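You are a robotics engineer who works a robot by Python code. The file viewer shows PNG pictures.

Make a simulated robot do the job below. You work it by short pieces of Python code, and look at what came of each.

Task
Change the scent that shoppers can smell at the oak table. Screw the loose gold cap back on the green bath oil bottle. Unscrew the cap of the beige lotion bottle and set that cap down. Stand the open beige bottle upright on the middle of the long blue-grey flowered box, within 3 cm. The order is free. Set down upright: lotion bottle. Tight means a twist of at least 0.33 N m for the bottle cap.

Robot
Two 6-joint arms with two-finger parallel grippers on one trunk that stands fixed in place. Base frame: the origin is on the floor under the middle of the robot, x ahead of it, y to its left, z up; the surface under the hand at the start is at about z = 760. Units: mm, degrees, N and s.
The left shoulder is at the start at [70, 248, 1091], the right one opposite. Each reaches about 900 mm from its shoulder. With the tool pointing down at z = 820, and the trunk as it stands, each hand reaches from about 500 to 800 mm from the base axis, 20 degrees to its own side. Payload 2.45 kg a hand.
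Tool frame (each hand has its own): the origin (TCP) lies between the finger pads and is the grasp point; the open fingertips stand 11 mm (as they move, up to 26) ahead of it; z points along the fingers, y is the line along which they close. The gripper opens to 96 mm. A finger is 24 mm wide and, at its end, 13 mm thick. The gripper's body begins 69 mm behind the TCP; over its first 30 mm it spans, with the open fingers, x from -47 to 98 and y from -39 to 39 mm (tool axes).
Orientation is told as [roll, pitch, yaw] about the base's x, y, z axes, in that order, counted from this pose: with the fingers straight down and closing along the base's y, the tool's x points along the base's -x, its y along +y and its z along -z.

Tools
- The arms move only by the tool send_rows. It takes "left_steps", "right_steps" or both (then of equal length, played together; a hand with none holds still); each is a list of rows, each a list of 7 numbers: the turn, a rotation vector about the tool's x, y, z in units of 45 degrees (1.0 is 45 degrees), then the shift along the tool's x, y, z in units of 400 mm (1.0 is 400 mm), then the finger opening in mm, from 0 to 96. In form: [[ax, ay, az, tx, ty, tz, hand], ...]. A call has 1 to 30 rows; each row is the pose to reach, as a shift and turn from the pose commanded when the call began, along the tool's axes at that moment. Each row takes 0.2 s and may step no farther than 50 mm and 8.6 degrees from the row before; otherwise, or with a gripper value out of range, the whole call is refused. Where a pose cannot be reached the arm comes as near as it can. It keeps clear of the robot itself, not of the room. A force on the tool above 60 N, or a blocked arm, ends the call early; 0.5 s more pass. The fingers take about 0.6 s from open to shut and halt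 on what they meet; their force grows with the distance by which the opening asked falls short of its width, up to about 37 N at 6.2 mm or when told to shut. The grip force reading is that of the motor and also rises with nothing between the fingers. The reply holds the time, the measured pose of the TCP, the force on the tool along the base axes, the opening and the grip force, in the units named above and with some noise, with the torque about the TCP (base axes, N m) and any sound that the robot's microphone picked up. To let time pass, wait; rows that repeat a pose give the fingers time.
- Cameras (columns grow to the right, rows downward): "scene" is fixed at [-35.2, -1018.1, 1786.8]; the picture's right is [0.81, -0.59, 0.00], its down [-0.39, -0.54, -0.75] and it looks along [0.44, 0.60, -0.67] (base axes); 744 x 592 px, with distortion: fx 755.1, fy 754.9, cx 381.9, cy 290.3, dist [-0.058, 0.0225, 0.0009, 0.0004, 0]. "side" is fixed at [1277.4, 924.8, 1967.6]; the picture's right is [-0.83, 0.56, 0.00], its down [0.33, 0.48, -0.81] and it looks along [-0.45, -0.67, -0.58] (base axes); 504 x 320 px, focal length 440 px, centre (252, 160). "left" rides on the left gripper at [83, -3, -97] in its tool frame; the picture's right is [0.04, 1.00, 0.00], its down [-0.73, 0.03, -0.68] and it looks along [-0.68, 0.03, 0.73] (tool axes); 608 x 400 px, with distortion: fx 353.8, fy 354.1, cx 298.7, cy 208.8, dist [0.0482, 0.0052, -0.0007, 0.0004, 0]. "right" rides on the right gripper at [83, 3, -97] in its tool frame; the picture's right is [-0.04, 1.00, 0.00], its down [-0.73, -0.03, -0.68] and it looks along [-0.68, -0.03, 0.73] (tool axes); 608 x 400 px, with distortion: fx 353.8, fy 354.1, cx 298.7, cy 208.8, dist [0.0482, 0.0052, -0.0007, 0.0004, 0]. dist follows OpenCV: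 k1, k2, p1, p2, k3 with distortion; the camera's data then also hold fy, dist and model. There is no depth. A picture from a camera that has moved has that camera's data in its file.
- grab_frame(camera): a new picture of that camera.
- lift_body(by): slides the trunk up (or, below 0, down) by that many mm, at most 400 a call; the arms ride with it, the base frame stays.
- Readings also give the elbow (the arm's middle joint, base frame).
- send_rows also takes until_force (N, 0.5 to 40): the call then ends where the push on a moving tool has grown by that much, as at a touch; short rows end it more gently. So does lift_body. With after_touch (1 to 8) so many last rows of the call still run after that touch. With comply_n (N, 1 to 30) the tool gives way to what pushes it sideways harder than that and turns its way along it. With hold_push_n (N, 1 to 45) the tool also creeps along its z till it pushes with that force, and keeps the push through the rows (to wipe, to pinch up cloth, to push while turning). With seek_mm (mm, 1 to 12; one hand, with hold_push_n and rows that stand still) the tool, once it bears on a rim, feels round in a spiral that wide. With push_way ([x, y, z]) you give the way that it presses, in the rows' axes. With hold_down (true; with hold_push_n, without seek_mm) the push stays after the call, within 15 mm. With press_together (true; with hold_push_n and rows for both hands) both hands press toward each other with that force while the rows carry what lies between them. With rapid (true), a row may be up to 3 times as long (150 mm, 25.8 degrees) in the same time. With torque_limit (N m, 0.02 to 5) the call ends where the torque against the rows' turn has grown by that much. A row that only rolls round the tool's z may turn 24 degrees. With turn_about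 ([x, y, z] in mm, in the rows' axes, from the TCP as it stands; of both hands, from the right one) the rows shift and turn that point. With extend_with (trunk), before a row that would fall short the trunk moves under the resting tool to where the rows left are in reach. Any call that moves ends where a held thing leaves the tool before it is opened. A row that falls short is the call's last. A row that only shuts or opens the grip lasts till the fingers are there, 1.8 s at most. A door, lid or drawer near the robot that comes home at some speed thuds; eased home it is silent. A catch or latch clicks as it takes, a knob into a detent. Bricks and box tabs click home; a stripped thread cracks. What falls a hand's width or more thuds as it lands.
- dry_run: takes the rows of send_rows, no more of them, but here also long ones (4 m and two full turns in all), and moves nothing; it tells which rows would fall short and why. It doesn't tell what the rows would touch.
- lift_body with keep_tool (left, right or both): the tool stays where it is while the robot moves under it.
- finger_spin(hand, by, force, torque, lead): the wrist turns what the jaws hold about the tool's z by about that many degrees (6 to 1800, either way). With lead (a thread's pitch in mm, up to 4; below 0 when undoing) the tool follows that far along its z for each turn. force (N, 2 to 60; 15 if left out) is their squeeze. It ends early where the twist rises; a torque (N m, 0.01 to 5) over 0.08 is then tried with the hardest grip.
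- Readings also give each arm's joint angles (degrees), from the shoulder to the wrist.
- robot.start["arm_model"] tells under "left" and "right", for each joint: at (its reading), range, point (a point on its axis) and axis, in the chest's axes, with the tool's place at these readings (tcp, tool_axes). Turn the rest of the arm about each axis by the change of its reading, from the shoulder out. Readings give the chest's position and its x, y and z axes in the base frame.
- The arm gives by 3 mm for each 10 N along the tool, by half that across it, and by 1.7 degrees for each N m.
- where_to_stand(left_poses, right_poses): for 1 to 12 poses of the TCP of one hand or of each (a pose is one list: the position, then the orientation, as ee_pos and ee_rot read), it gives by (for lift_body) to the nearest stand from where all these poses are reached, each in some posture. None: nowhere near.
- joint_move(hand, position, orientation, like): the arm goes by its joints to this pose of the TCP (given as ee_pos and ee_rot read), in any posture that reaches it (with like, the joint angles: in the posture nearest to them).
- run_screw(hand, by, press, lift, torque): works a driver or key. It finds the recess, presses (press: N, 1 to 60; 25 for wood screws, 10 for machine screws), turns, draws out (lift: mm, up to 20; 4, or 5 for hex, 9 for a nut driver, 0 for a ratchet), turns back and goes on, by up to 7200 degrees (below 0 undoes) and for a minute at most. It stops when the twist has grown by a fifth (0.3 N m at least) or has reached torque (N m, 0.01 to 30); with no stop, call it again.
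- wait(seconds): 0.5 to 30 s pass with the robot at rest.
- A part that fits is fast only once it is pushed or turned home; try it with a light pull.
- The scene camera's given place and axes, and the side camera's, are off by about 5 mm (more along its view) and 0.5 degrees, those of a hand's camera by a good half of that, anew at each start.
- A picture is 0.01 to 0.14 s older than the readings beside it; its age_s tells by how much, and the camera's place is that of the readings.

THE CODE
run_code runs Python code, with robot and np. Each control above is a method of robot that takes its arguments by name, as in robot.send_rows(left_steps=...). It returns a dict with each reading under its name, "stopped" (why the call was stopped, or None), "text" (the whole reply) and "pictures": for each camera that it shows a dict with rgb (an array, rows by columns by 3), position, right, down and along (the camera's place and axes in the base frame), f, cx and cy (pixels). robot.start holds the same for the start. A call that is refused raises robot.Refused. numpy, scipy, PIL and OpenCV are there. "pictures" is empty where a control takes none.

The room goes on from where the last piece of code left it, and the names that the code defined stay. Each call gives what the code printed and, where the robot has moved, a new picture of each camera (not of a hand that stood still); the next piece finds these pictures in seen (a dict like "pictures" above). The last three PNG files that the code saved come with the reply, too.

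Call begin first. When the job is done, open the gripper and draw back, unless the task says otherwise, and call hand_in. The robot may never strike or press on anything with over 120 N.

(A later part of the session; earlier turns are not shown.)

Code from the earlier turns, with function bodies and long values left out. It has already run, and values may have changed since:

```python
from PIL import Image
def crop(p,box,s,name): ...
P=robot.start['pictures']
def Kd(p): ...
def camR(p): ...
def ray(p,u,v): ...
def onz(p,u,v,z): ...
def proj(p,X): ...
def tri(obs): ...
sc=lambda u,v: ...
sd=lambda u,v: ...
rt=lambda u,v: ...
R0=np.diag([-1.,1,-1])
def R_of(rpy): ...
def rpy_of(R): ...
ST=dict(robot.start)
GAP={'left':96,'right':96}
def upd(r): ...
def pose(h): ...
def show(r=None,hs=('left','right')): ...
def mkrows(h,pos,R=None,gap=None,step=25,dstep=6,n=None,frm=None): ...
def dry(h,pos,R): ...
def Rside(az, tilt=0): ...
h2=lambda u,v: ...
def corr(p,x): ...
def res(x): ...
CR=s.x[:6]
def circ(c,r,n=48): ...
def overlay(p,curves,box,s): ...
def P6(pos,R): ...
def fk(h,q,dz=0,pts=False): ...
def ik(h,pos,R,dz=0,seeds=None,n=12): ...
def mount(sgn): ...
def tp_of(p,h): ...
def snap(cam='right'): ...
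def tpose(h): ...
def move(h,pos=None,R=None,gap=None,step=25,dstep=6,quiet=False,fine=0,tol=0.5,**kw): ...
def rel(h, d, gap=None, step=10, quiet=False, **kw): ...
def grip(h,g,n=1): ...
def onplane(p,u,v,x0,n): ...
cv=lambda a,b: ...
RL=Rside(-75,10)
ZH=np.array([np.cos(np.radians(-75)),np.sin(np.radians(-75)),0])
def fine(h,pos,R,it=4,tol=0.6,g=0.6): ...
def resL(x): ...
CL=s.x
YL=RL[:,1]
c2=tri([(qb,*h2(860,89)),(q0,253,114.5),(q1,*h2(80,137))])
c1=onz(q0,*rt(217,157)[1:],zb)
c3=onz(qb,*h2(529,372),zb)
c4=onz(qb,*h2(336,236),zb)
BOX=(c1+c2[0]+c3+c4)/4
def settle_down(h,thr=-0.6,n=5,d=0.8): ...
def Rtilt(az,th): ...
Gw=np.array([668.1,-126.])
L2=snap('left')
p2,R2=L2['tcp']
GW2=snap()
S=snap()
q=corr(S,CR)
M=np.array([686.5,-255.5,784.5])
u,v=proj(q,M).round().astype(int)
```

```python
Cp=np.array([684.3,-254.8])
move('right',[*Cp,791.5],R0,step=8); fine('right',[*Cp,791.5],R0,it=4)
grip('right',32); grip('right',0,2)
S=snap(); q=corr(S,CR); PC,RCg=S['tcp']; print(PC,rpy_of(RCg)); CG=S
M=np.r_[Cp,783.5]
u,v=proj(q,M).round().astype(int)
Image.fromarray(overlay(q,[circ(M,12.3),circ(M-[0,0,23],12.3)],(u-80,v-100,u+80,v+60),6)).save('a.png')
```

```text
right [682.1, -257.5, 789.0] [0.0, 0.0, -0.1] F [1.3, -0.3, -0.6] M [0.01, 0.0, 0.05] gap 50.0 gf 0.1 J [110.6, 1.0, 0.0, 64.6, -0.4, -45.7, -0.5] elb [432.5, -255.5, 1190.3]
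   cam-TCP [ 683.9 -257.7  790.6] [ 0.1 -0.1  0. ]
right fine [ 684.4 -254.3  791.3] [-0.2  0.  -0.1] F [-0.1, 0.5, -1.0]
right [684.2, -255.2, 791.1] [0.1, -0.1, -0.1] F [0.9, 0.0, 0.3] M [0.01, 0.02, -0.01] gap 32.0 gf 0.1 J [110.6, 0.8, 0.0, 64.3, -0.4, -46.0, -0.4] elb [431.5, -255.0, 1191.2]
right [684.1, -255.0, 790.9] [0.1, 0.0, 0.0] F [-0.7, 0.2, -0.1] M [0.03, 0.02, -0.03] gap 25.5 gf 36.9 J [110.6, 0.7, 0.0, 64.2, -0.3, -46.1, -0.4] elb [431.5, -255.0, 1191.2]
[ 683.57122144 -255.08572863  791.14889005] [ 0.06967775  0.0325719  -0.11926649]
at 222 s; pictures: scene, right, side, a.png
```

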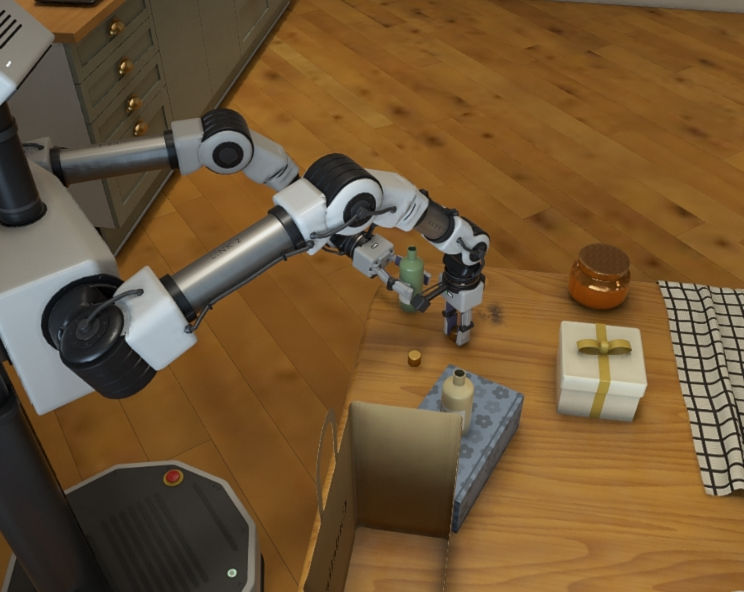

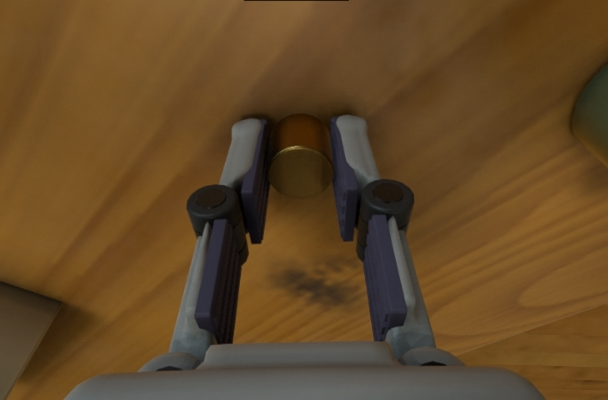

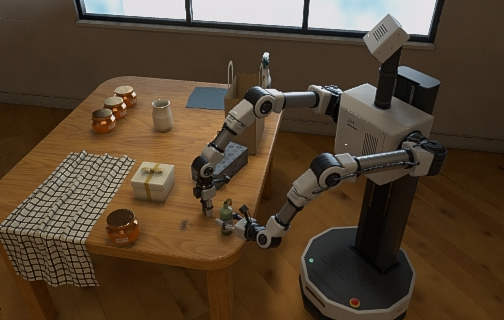

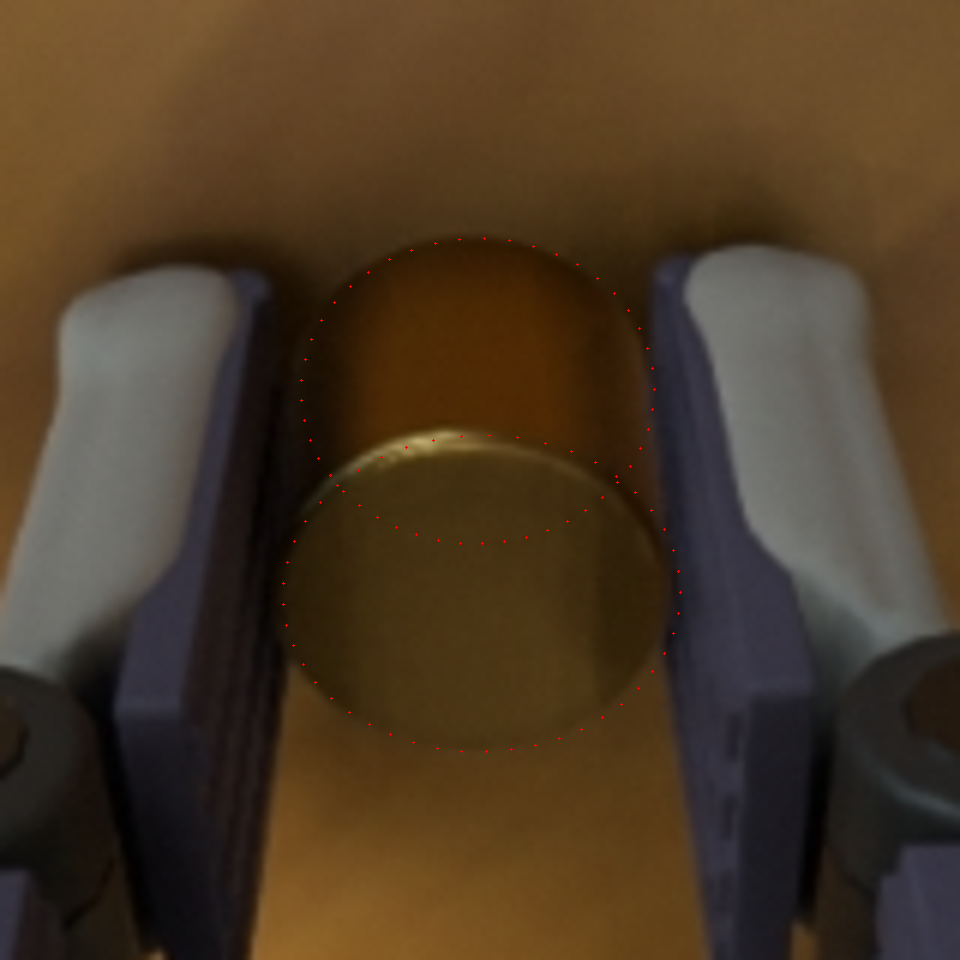

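```python
move('right',[684,-255,900],R0,step=18)
move('right',[680,-230,985],R0,step=18)
move('right',[650,-127,985],R0,step=18)
Sa=snap()
move('right',[670,-127,980],R0,step=10); fine('right',[670,-127,978],R0,it=2)
Sb=snap()
M=np.array([670.6,-126.8,907.3]); T=[]
for S in (GW2,Sa,Sb):
    q=corr(S,CR); u,v=proj(q,M).round().astype(int); print(u,v)
    T.append(overlay(q,[circ(M,8.7)],(u-32,v-45,u+32,v+35),8))
Image.fromarray(np.hstack(T)).save('a.png')
```

```text
right [684.7, -256.3, 899.9] [0.1, 0.0, -0.1] F [-0.5, -0.1, 0.0] M [0.01, 0.04, -0.01] gap 25.5 gf 36.9 J [121.7, 0.8, 0.0, 66.5, -0.4, -55.0, -0.3] elb [405.1, -251.3, 1261.8]
   cam-TCP [ 684.7 -255.6  899.8] [0. 0. 0.]
right [679.3, -230.6, 984.2] [0.1, 0.0, -0.1] F [-0.6, -0.1, 0.5] M [0.0, 0.01, 0.01] gap 25.5 gf 36.5 J [129.1, -2.0, 0.0, 65.4, 1.4, -63.5, 1.0] elb [379.3, -234.5, 1302.7]
   cam-TCP [ 679.7 -229.1  984. ] [ 0.2  0.1 -0. ]
right [648.5, -126.4, 984.6] [-0.3, 0.0, -0.1] F [-1.9, 0.2, -0.5] M [-0.02, 0.07, 0.0] gap 25.5 gf 37.0 J [133.2, -14.1, 0.0, 71.4, 10.7, -61.1, 5.3] elb [355.9, -156.5, 1315.3]
   cam-TCP [ 650.1 -125.1  984.3] [-0.2  0.  -0. ]
right [669.6, -130.7, 980.3] [-0.2, 0.1, -0.1] F [0.3, -0.1, -0.7] M [0.01, 0.02, 0.0] gap 25.5 gf 36.9 J [129.4, -12.9, 0.0, 64.9, 8.9, -63.8, 6.2] elb [373.6, -163.7, 1301.7]
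   cam-TCP [ 670.3 -128.7  980. ] [-0.1  0.1 -0. ]
right fine [ 669.9 -127.9  978.6] [ 0.3 -0.3  0.4] F [0.0, 0.1, 0.6]
299 126
298 125
301 95
at 229 s; pictures: scene, right, side, a.png
```

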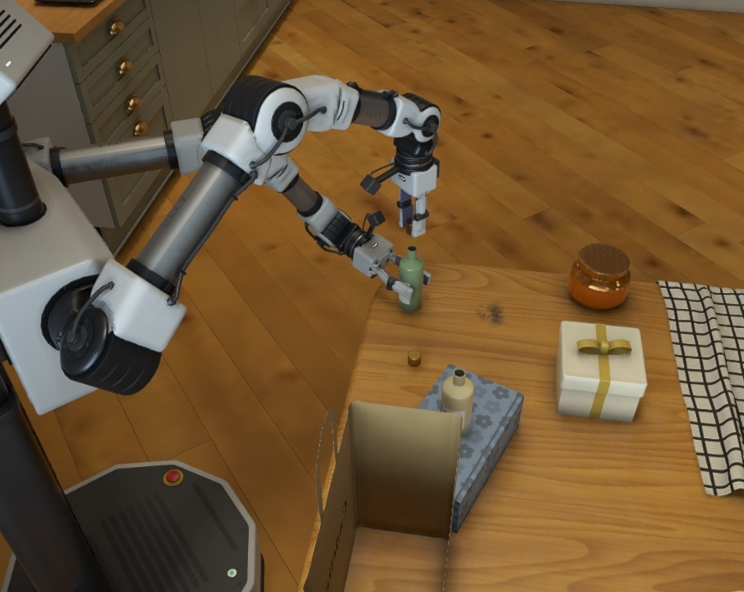

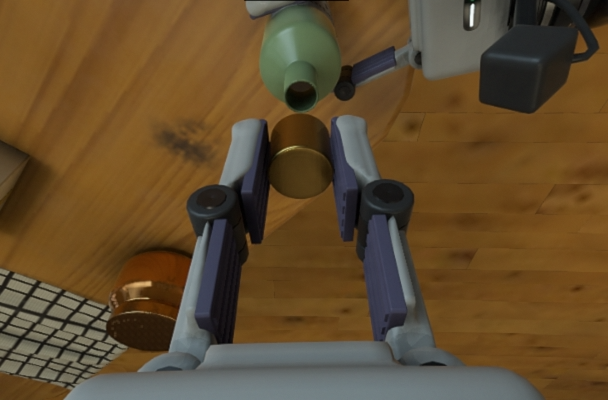

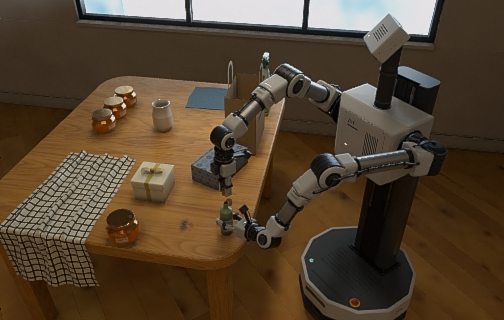

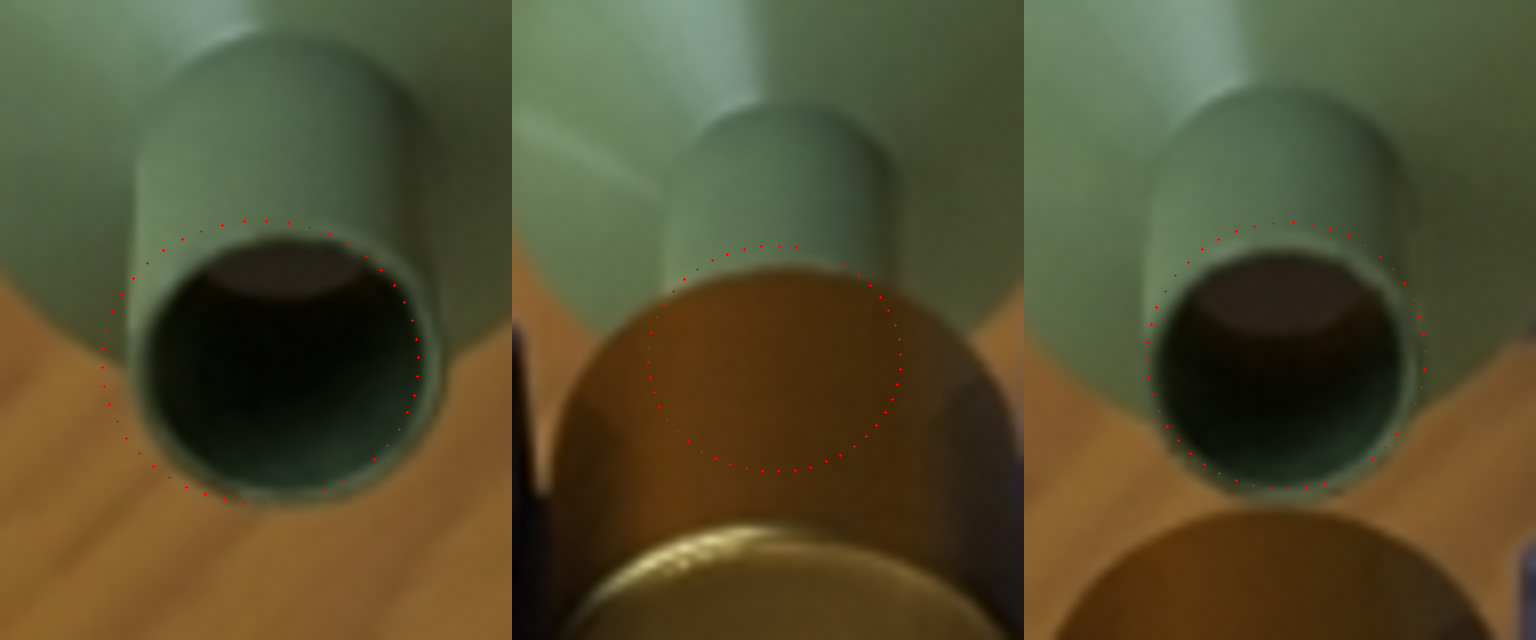

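```python
Tm=np.array([670.8,-126.7])
move('right',[*Tm,944],R0,step=7); fine('right',[*Tm,943],R0,it=7,tol=0.7,g=0.5)
r=rel('right',[0,0,-27],step=2,until_force=3)
S=snap('left'); crop(S,(150,0,450,200),4,'a.png')
```

```text
right [672.0, -129.1, 943.9] [-0.5, -0.2, -0.1] F [-0.4, -0.2, -0.6] M [-0.01, -0.02, 0.01] gap 25.5 gf 36.6 J [126.6, -13.4, 0.0, 66.4, 8.6, -59.3, 6.5] elb [382.5, -161.9, 1282.2]
   cam-TCP [ 671.8 -128.2  943.9] [-0.4 -0.2 -0.1]
right fine [ 671.2 -127.   945.2] [-0.  -0.3  0.3] F [0.5, 0.0, -0.1]
STOPPED: stopped in row 14 (right hand): the force on the tool changed by as much as was asked; the commanded pose now lies on the row's line, as far along as the tool got
right [670.7, -127.2, 919.3] [-0.1, -0.1, 0.5] F [-0.1, -0.5, -0.8] M [-0.13, 0.05, -0.02] gap 25.5 gf 37.0 J [124.6, -13.5, 0.0, 67.1, 8.9, -56.6, 6.0] elb [387.5, -162.5, 1274.1]
   cam-TCP [ 671.  -125.9  918.9] [-0.2 -0.2  0.4]
at 237 s; pictures: scene, right, side, a.png
```

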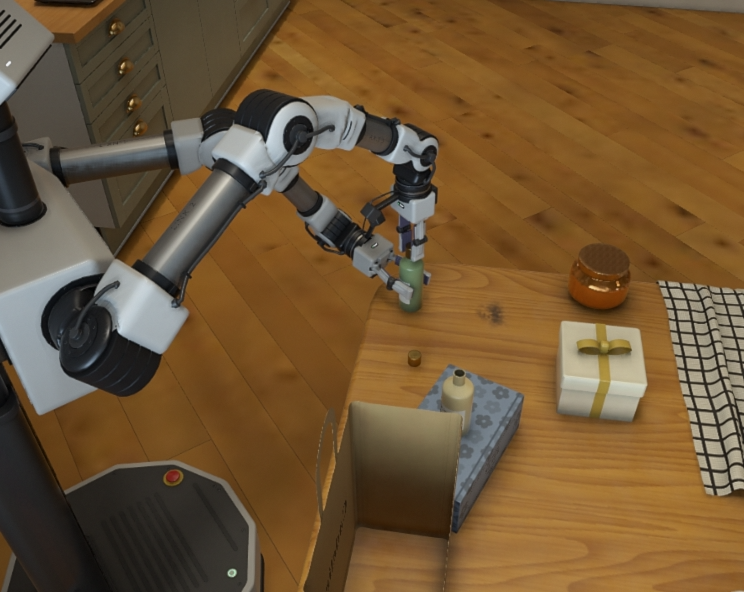

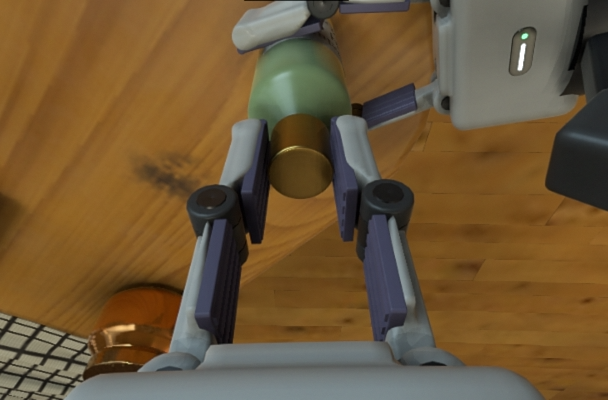

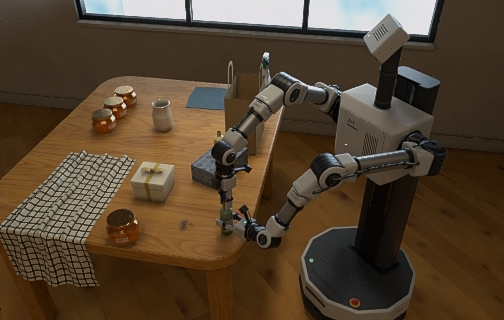

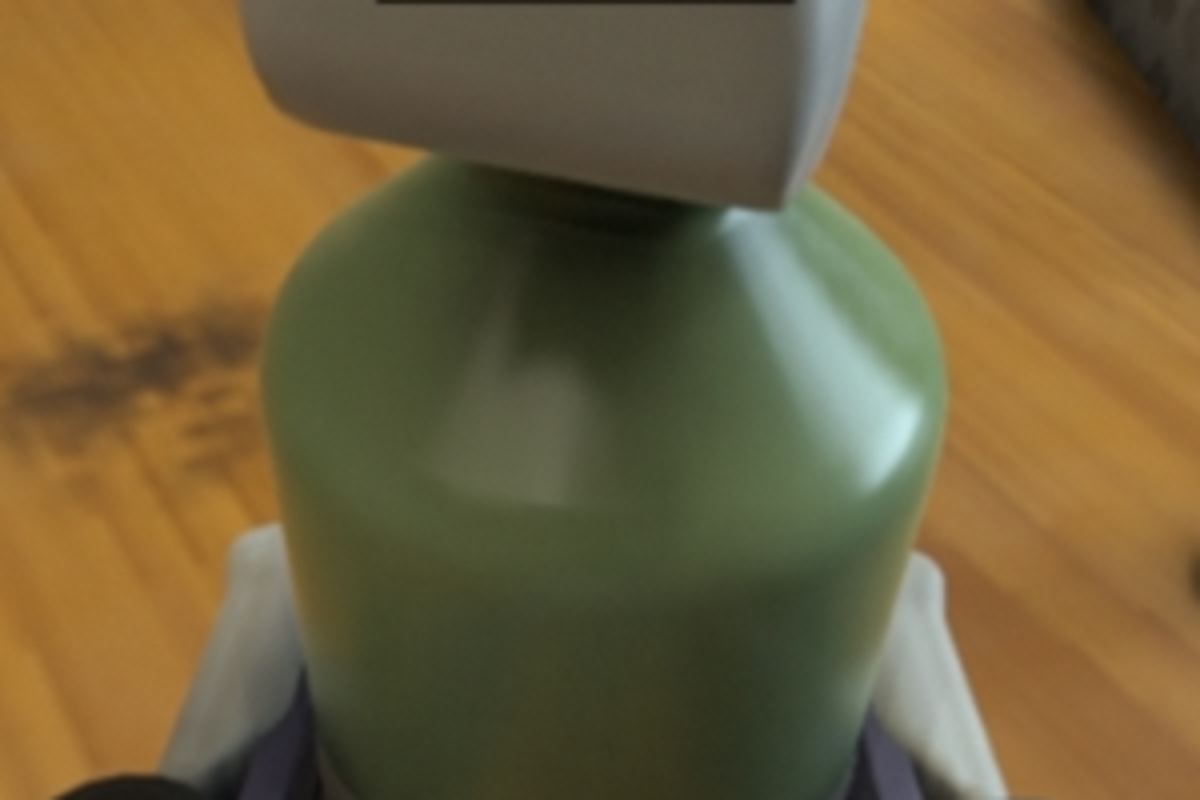

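```python
rows=[[0,0,0,0,0,0,0]]*3+[[0,0,10*i/45,0,0,0,0] for i in range(1,13)]
r=upd(robot.send_rows(right_steps=rows,hold_push_n=4,torque_limit=0.3)); print(r['text']); print(tpose('right')[0])
```

```text
time_s: 240.7
left_ee_pos: [669.9, -126.7, 823.4]
left_ee_rot: [-1.4, 79.8, 103.4]
left_ft_force: [-3.4, -1.2, 1.0]
left_moment: [0.21, -0.15, -0.05]
left_finger_gap: 45.2
left_gripper_force: 36.9
left_joint angles: [97.7, -19.2, 0.0, 64.2, 115.1, -65.3, 30.8]
left_elbow: [425.1, 123.2, 1109.0]
right_ee_pos: [671.5, -126.1, 917.7]
right_ee_rot: [0.5, 0.2, -119.8]
right_ft_force: [3.7, 1.9, 1.1]
right_moment: [-0.07, -0.2, 0.04]
right_finger_gap: 25.5
right_gripper_force: 37.1
right_joint angles: [124.6, -13.5, 0.0, 67.3, 8.9, -56.1, 126.1]
right_elbow: [387.9, -160.5, 1270.1]
right joints allow a turn about the tool's z of: [40.0, -290.0]
trunk travel left (down, up): [-575.0, 265.0]
chest position: [5.4, -0.7, 1089.7]
chest axes: [[1.0, 0.0, -0.0047], [0.0, 1.0, 0.0004], [0.0047, -0.0004, 1.0]]
[ 671.04881274 -124.84669327  917.51298107]
at 241 s; pictures: scene, right, side
```

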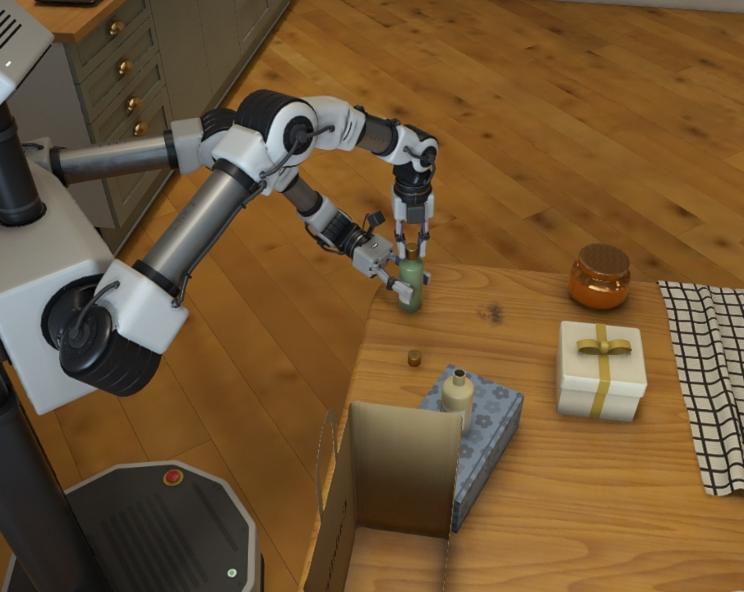

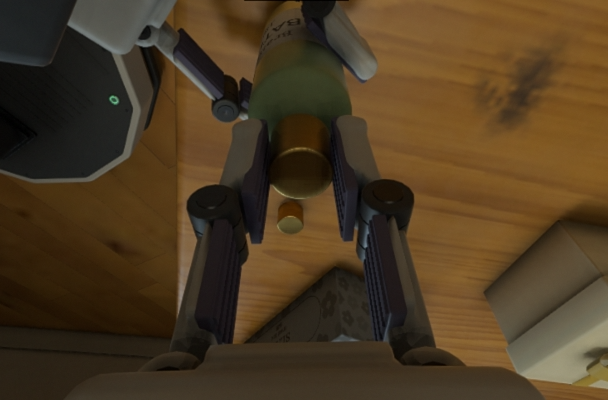

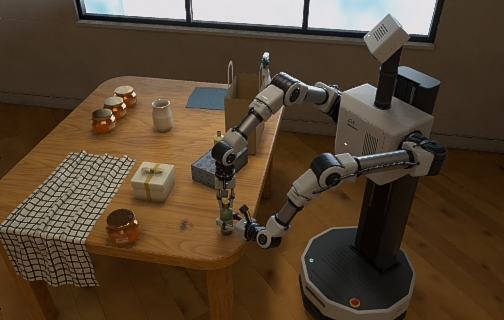

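```python
r=upd(robot.finger_spin(hand='right',by=540,force=25,torque=0.48,lead=3)); print(r['text']); print(tpose('right')[0])
LS=snap('left')
```

```text
time_s: 262.3
left_ee_pos: [671.3, -125.2, 824.1]
left_ee_rot: [0.5, 80.1, 105.5]
left_ft_force: [0.3, -0.3, 1.2]
left_mean force: [-0.62, 0.17, 0.43]
left_moment: [0.06, 0.03, -0.01]
left_finger_gap: 44.7
left_gripper_force: 35.9
left_joint angles: [97.6, -19.1, 0.0, 64.0, 115.1, -65.5, 31.2]
left_elbow: [425.1, 123.2, 1109.0]
right_ee_pos: [672.0, -126.5, 917.3]
right_ee_rot: [0.1, -0.3, -52.8]
right_ft_force: [-0.2, -0.1, 0.4]
right_mean force: [0.48, 0.09, -0.07]
right_moment: [-0.02, 0.03, -0.03]
right_finger_gap: 37.9
right_gripper_force: 0.1
right_joint angles: [124.3, -13.4, 0.0, 66.8, 8.8, -56.6, 59.2]
right_elbow: [389.2, -163.7, 1271.4]
trunk travel left (down, up): [-575.0, 265.0]
chest position: [5.5, -0.6, 1089.8]
chest axes: [[1.0, 0.0, -0.0049], [0.0, 1.0, 0.0003], [0.0049, -0.0003, 1.0]]
fingers rolled: 155.0
strokes: 3
stopped: the twist at the wrist rose to the torque asked for
[ 672.12293563 -127.39120618  917.56897077]
at 262 s; pictures: scene, right, side
```

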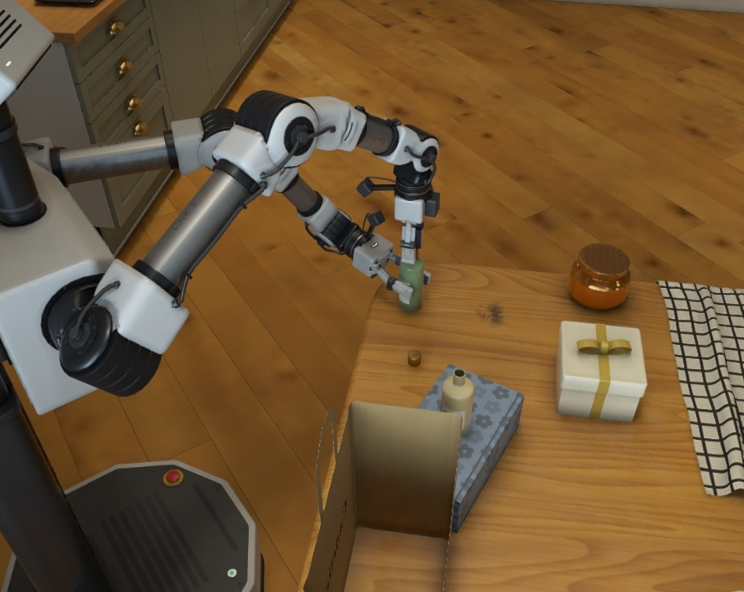

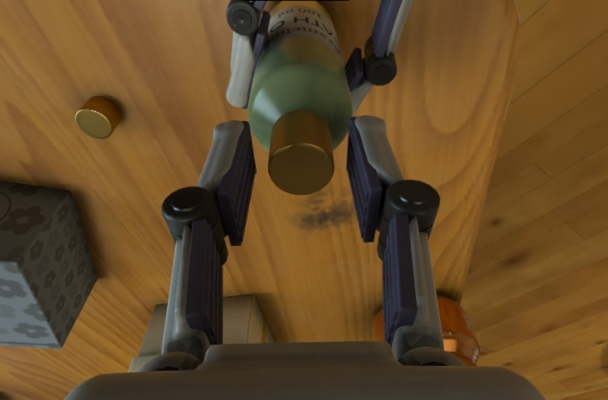

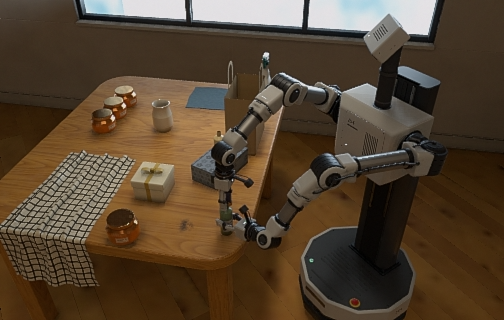

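```python
GAP['right']=38
S=snap(); q=corr(S,CR); p,R=S['tcp']; M=np.r_[671.8,-126.8,909.0]
u,v=proj(q,M).round().astype(int)
Image.fromarray(overlay(q,[circ(M,12.3),circ(M-[0,0,23],12.3)],(u-80,v-100,u+80,v+60),6)).save('a.png')
crop(LS,(100,0,500,330),3,'b.png')
grip('right',0,2)
for i in range(8):
    r=upd(robot.send_rows(right_steps=[[0,0,1.5/45,0,0,0,0]]*2)); w=upd(robot.wait(seconds=0.5))
    print(ST['right_ee_rot'],ST['right_moment'],ST['left_moment'],ST['right_ft_force'],r['stopped'],[l for l in (r['text']+w['text']).split('\n') if 'sound' in l or 'hear' in l])
    if abs(ST['right_moment'][2])>0.42: break
grip('right',44)
```

```text
right [671.0, -127.2, 917.7] [0.2, -0.3, -52.8] F [1.5, 0.5, 0.8] M [0.01, -0.01, 0.03] gap 25.2 gf 36.8 J [124.3, -13.4, 0.0, 66.8, 8.8, -56.6, 59.1] elb [389.2, -163.7, 1271.4]
[0.4, -0.3, -53.7] [0.02, -0.15, 0.29] [0.12, -0.14, -0.35] [2.7, 1.6, 0.5] None []
[0.3, -0.3, -54.6] [0.01, 0.0, 0.62] [0.1, -0.02, -0.56] [1.2, 0.5, 0.2] None []
right [668.9, -127.7, 918.8] [0.3, -0.2, -55.7] F [0.5, 0.2, -0.6] M [0.03, 0.01, -0.04] gap 44.0 gf 0.1 J [124.6, -13.4, 0.0, 67.4, 8.9, -56.2, 61.8] elb [390.8, -163.6, 1274.5]
at 266 s; pictures: scene, right, side, a.png, b.png
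```

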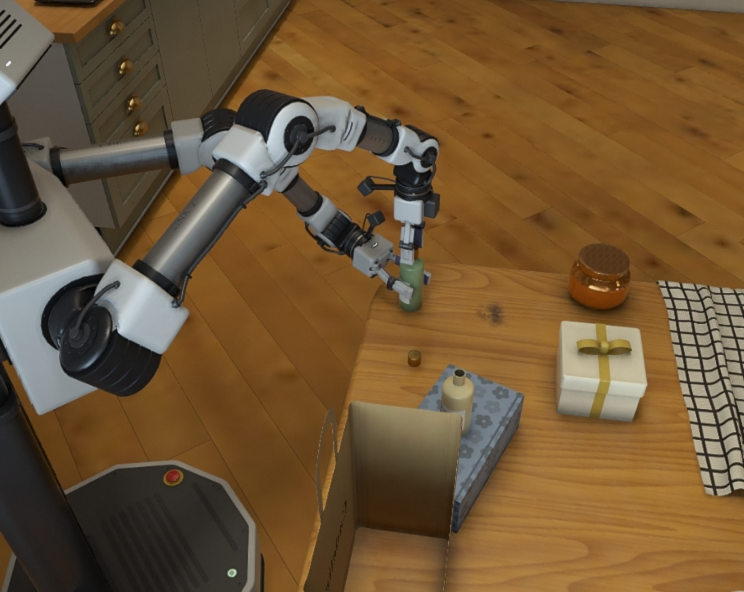

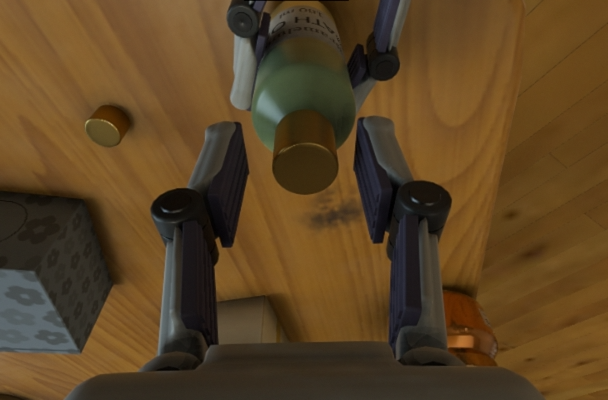

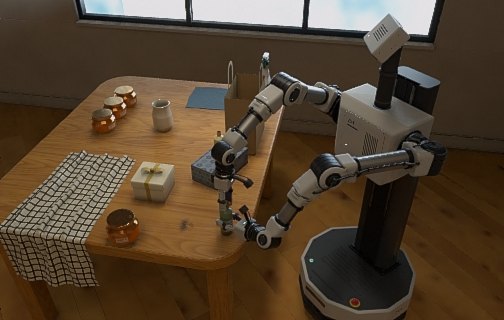

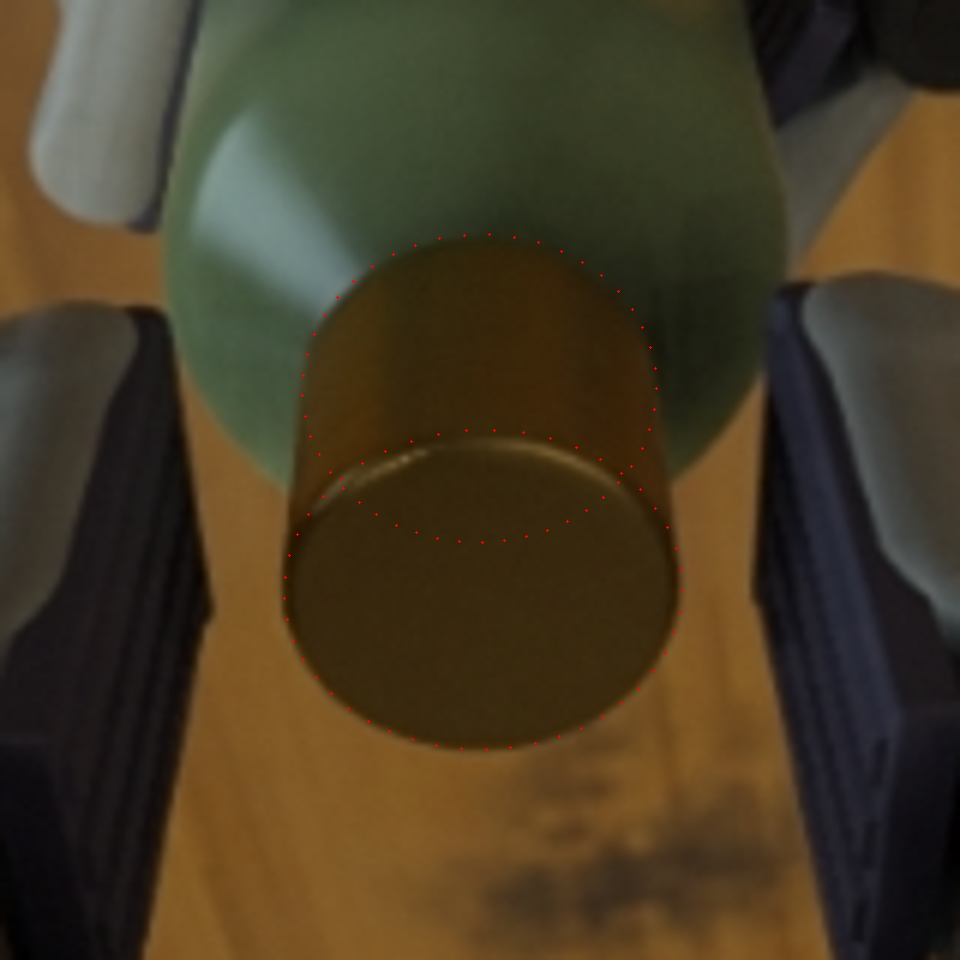

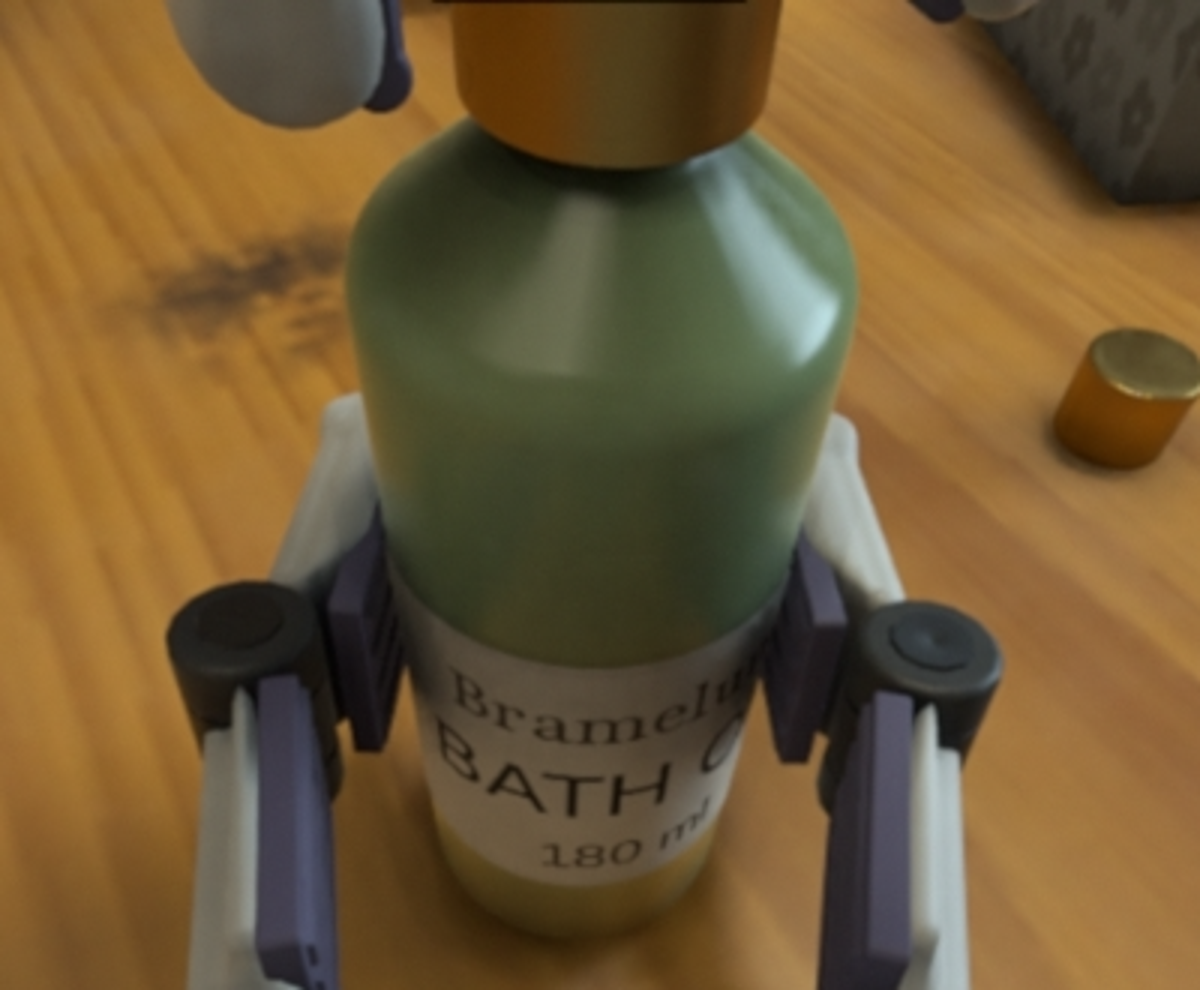

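```python
grip('right',52)
move('right',[671.8,-126.8,955],step=12)
grip('left',56); grip('left',96,2)
move('left',np.r_[Gw,835]-100*ZH,RL,step=15)
move('left',np.r_[Gw,880]-230*ZH,RL,step=22)
R15=Rtilt(0,15); z15=R15[:,2]
N=np.array([671.8,-126.8,900]); tip=N+z15*(900-892)/(-z15[2]); TK=tip-25.5*z15; print(TK)
print(dry('right',TK-35*z15,R15)[:200]); print(dry('right',TK+[103,-141,0],R15)[:200])
move('right',TK-33*z15,R15,step=12); fine('right',TK-33*z15,R15,it=2)
S=snap(); q=corr(S,CR); M=np.r_[671.8,-126.8,909.0]
u,v=proj(q,M).round().astype(int)
Image.fromarray(overlay(q,[circ(M,12.3),circ(M-[0,0,23],12.3)],(u-80,v-100,u+80,v+60),6)).save('a.png')
```

```text
right [668.9, -128.2, 918.8] [0.2, 0.0, -55.7] F [-0.8, 0.0, 0.4] M [0.02, 0.03, -0.01] gap 52.0 gf 0.1 J [124.5, -13.3, 0.0, 67.3, 8.9, -56.3, 61.8] elb [389.0, -161.4, 1270.6]
right [672.1, -128.1, 954.4] [0.3, 0.0, -55.7] F [0.1, 0.2, -0.2] M [0.01, 0.05, -0.02] gap 52.0 gf 0.0 J [127.2, -13.0, 0.0, 65.6, 8.9, -60.6, 61.8] elb [378.9, -162.9, 1286.7]
   cam-TCP [ 671.9 -128.6  954.7] [  0.2  -0.1 -55.7]
left [671.8, -126.3, 824.1] [1.0, 80.0, 105.9] F [-0.8, -0.5, 0.1] M [-0.02, 0.02, 0.0] gap 56.4 gf 0.0 J [97.5, -19.2, 0.0, 63.9, 115.1, -65.4, 31.3] elb [426.8, 123.9, 1104.2]
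left [671.0, -125.6, 824.1] [1.2, 79.9, 106.2] F [0.5, 0.6, 1.0] M [0.03, 0.0, -0.01] gap 96.0 gf 0.1 J [97.6, -19.1, 0.0, 64.1, 115.1, -65.5, 31.2] elb [424.6, 126.5, 1108.8]
left [642.9, -29.9, 835.7] [1.2, 79.9, 106.2] F [0.7, 0.2, 0.0] M [0.02, -0.02, 0.0] gap 96.0 gf 0.0 J [103.9, -10.2, 0.0, 80.8, 110.1, -73.4, 22.6] elb [435.1, 182.8, 1147.7]
   cam-TCP [641.8 -30.3 835.8] [  0.9  80.1 105.8]
left [608.2, 96.4, 877.3] [-2.4, 80.1, 102.6] F [-0.8, -0.1, -0.4] M [-0.01, 0.01, 0.02] gap 96.0 gf 0.0 J [112.3, 6.7, 0.0, 94.5, 94.7, -75.5, 16.9] elb [425.4, 291.6, 1202.0]
   cam-TCP [607.4  95.9 877.6] [ -2.2  80.1 102.9]
[ 667.34370789 -126.8         916.63110857]
every row is in reach
every row is in reach
right [659.0, -125.9, 948.1] [-0.5, -15.0, -0.1] F [0.5, 0.6, -0.2] M [-0.03, 0.03, 0.01] gap 52.0 gf 0.2 J [135.8, -16.6, 0.0, 85.6, 13.9, -34.9, 3.1] elb [342.3, -141.1, 1329.5]
   cam-TCP [ 660.2 -124.9  949.2] [ -0.4 -15.   -0.1]
right fine [ 658.6 -127.3  948.9] [ -0.1 -15.1   0.2] F [0.8, -0.5, -0.2]
at 278 s; pictures: scene, right, left, side, a.png
```

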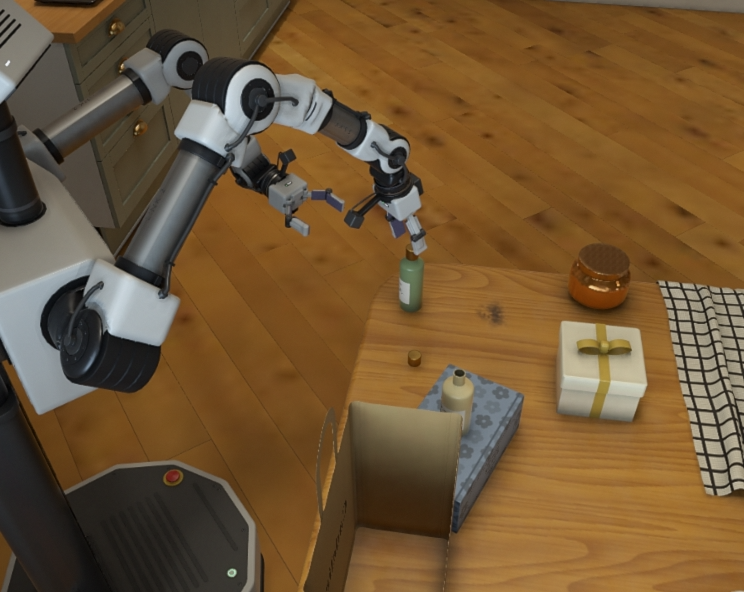

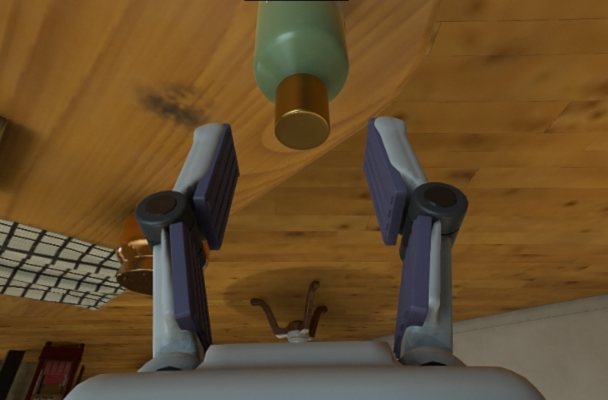

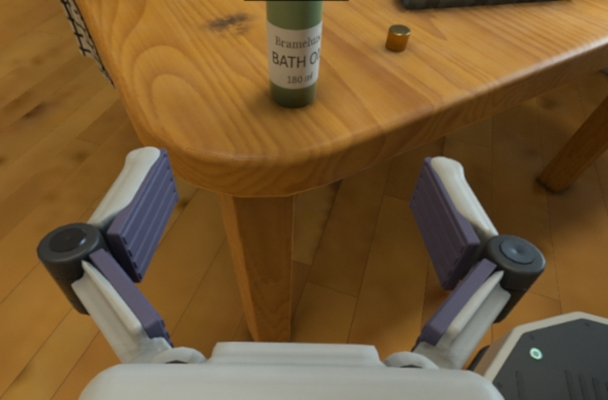

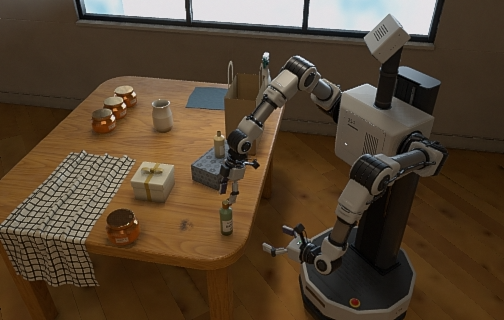

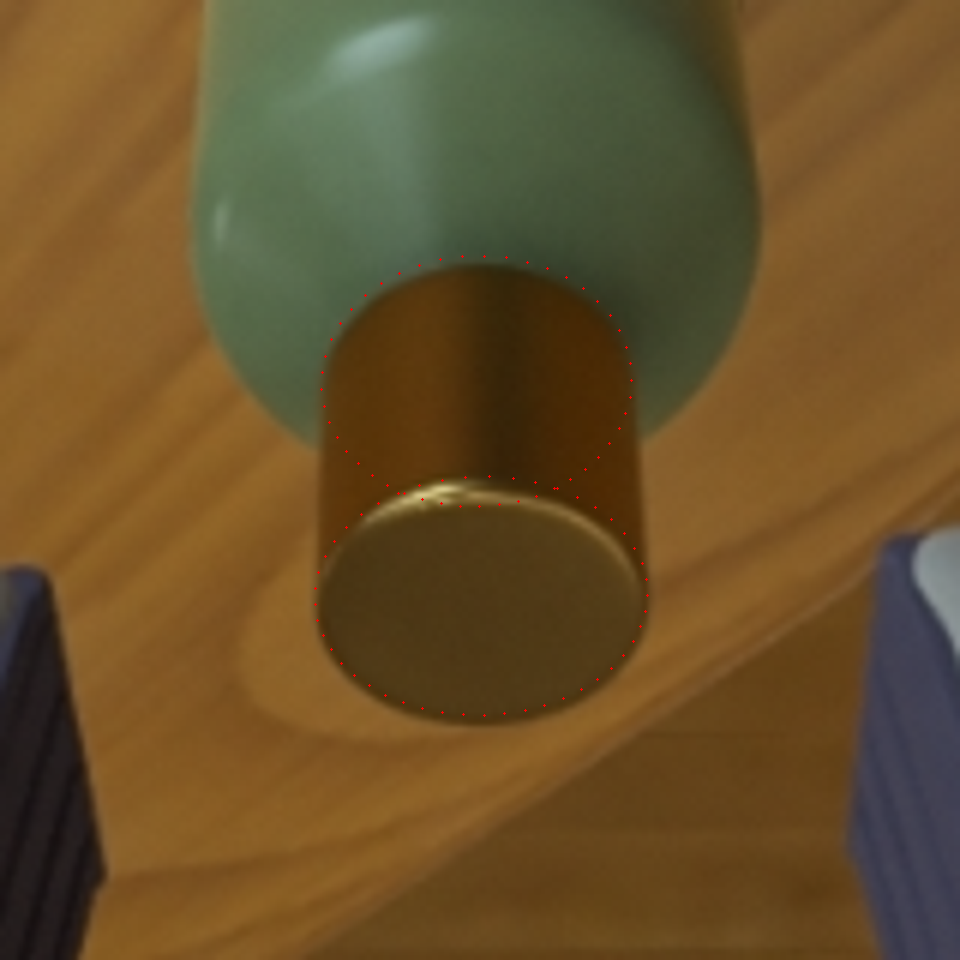

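```python
TK=TK+[0.5,0,0]
move('right',TK,R15,step=8); fine('right',TK,R15,it=3)
grip('right',33); grip('right',0,2)
PK,_=tpose('right'); print(PK)
rel('right',[6,-4,30],step=8)
upd(robot.wait(seconds=0.6)); show(None,('right',))
D=np.array([777-672.3,-266+126.8,0])
move('right',PK+D+[0,0,30],R15,step=16)
move('right',PK+D+[0,0,10],R15,step=8); fine('right',PK+D+[0,0,8],R15,it=2)
r=rel('right',[0,0,-14],step=2,until_force=2.5)
print(settle_down('right',thr=0.3,n=4)); print(tpose('right')[0])
```

```text
right [668.4, -127.3, 914.7] [-0.1, -15.1, 0.2] F [0.0, 0.1, 0.4] M [0.03, 0.04, 0.01] gap 52.0 gf 0.0 J [131.5, -16.0, 0.0, 84.2, 13.2, -31.8, 3.0] elb [361.8, -141.9, 1308.2]
   cam-TCP [ 669.3 -125.4  916.1] [ -0.3 -15.2   0.3]
right fine [ 667.8 -126.4  916. ] [  0.1 -14.9  -0.1] F [-0.2, 0.4, -0.4]
right [666.8, -126.4, 917.6] [0.0, -14.9, -0.2] F [0.3, 0.3, 0.4] M [0.01, -0.01, 0.0] gap 33.3 gf 0.5 J [131.8, -15.9, 0.0, 84.2, 13.4, -32.2, 3.0] elb [359.3, -144.2, 1306.3]
right [669.0, -127.5, 917.9] [0.0, -14.8, -0.2] F [-1.5, -0.1, 0.6] M [-0.01, 0.0, -0.02] gap 25.0 gf 36.5 J [131.7, -15.8, 0.0, 84.0, 13.2, -32.5, 3.2] elb [360.6, -143.7, 1309.8]
[ 667.82482999 -127.55693909  916.58072953]
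right [674.6, -131.0, 948.6] [0.0, -14.8, -0.3] F [0.5, -0.6, -1.1] M [-0.02, 0.01, 0.01] gap 25.0 gf 37.1 J [133.8, -14.9, 0.0, 81.8, 12.0, -36.7, 3.7] elb [353.5, -151.9, 1320.9]
   cam-TCP [ 674.3 -130.6  947.3] [  0.  -14.7  -0.1]
right [674.5, -130.9, 948.3] [0.0, -14.8, -0.2] F [-0.5, -0.4, -1.6] M [-0.01, 0.02, -0.02] gap 25.0 gf 36.6 J [133.8, -14.9, 0.0, 81.9, 12.0, -36.6, 3.6] elb [352.6, -151.1, 1320.0]
right [771.5, -267.2, 947.9] [0.2, -15.2, -0.1] F [0.5, 0.5, -1.5] M [0.02, 0.01, 0.0] gap 25.0 gf 37.2 J [119.1, 2.0, 0.0, 52.3, -0.3, -51.3, -1.6] elb [416.3, -262.0, 1247.3]
   cam-TCP [ 772.4 -267.7  948.6] [  0.2 -15.1  -0.1]
right [771.0, -267.1, 927.0] [0.2, -15.2, -0.1] F [0.3, 0.0, -2.2] M [-0.03, 0.01, -0.03] gap 25.0 gf 37.1 J [117.6, 1.9, 0.0, 53.3, -0.3, -48.8, -1.6] elb [417.8, -262.9, 1237.2]
   cam-TCP [ 771.8 -266.5  927.1] [  0.3 -15.2  -0.1]
right fine [ 770.9 -266.   924.5] [  0.2 -15.   -0. ] F [0.3, 0.3, -2.2]
STOPPED: stopped in row 6 (right hand): the force on the tool changed by as much as was asked; the commanded pose now lies on the row's line, as far along as the tool got
right [772.1, -265.7, 918.0] [0.2, -15.0, -0.1] F [-0.2, -0.7, -0.6] M [-0.01, 0.03, -0.01] gap 25.0 gf 37.0 J [116.6, 1.9, 0.0, 52.9, -0.3, -48.4, -1.6] elb [420.4, -260.1, 1230.3]
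   cam-TCP [ 772.5 -265.6  917.4] [  0.2 -15.2  -0.1]
[771.8, -265.5, 916.3] [-1.8, 0.5, 0.8]
True
[ 773.29362609 -265.65468612  917.81189604]
at 293 s; pictures: scene, right, side
```

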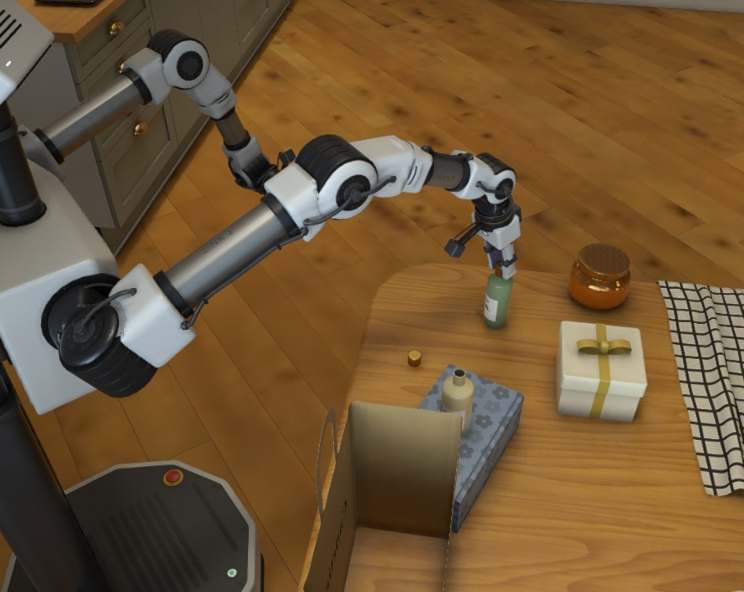

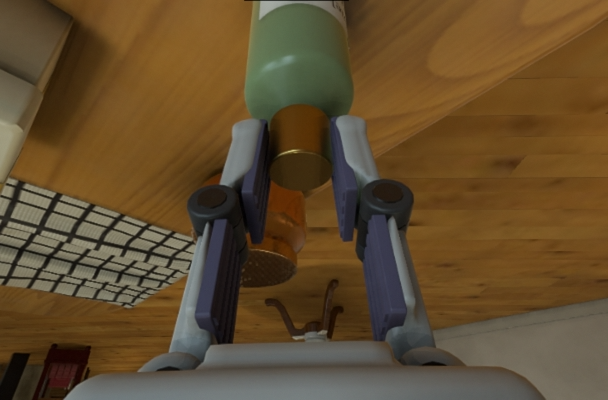

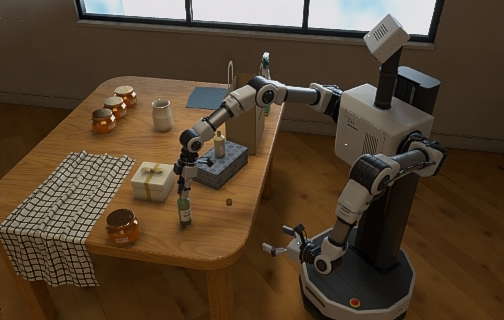

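```python
grip('right',34); grip('right',56)
p,_=tpose('right')
move('right',p-70*z15,R15,step=12)
move('right',[640,-230,1060],R0,gap=96,step=22)
F1=snap()
move('right',[560,-320,1130],R_of([0,0,-100]),dstep=8)
F2=snap()
move('right',[520,-260,1160],R0,dstep=8)
upd(robot.wait(seconds=2))
SC=snap('scene'); SD=snap('side')
q=corr(F2,CR)
im=overlay(q,[[c1,c2[0],c3,c4],circ([495.4,-471,969],9,16),circ(np.r_[BOX[:2],845],30)],(100,0,460,300),3)
Image.fromarray(im).save('a.png')
q=corr(F1,CR)
Image.fromarray(overlay(q,[circ([777.5,-265.5,909],12.3,16)],(100,0,460,300),3)).save('b.png')
f=lambda p,b,s:np.array(Image.fromarray(p['rgb']).crop(b).resize(((b[2]-b[0])*s,(b[3]-b[1])*s),Image.BICUBIC))
top=np.hstack([f(P['scene'],(300,230,744,560),2),f(SC,(300,230,744,560),2)])
bot=np.hstack([f(P['side'],(0,50,296,280),3),f(SD,(0,50,296,280),3)])
Image.fromarray(np.vstack([top,bot])).save('c.png')
```

```text
right [771.9, -266.9, 915.0] [0.1, -14.9, 0.0] F [0.4, 0.1, 0.9] M [0.02, 0.02, 0.01] gap 34.0 gf 0.7 J [116.3, 1.7, 0.0, 52.4, -0.4, -48.7, -1.4] elb [420.2, -260.7, 1227.2]
right [771.8, -266.7, 916.8] [0.1, -14.8, -0.1] F [0.0, -0.1, -0.2] M [0.01, -0.01, 0.01] gap 56.0 gf 0.0 J [116.4, 1.7, 0.0, 52.5, -0.4, -48.7, -1.4] elb [422.7, -261.3, 1230.6]
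right [752.5, -268.5, 984.9] [-0.2, -15.3, 0.0] F [0.5, -0.5, 0.1] M [0.0, -0.01, -0.01] gap 56.0 gf 0.1 J [125.3, 1.9, 0.0, 58.5, -1.1, -51.2, -1.1] elb [395.4, -261.9, 1283.8]
   cam-TCP [ 754.  -266.8  985. ] [ -0.2 -15.2   0. ]
right [640.3, -231.3, 1059.8] [0.2, 0.0, -0.2] F [0.2, -0.5, -0.2] M [0.02, 0.01, -0.01] gap 96.1 gf 0.0 J [140.2, -1.8, 0.0, 72.5, 1.8, -67.3, 0.6] elb [332.5, -236.3, 1357.7]
   cam-TCP [ 641.1 -230.6 1060.3] [ 0.3 -0.1 -0.1]
right [558.6, -318.6, 1129.9] [-0.3, -0.2, -99.8] F [-0.4, -0.2, -0.1] M [0.01, 0.02, 0.0] gap 96.1 gf 0.2 J [155.6, 9.4, 0.0, 85.3, -9.4, -70.3, 99.2] elb [250.8, -308.7, 1414.9]
   cam-TCP [ 559.8 -320.4 1130.3] [ -0.3  -0.3 -99.9]
right [518.8, -258.5, 1157.6] [-0.1, -0.2, 0.1] F [0.5, -0.3, -0.3] M [0.0, 0.01, -0.03] gap 96.1 gf 0.0 J [163.1, 1.6, 0.0, 92.4, -1.7, -70.3, 0.0] elb [208.0, -258.1, 1442.3]
   cam-TCP [ 518.9 -257.2 1159.7] [-0.1 -0.1  0.1]
at 306 s; pictures: scene, right, side, a.png, b.png, c.png
```

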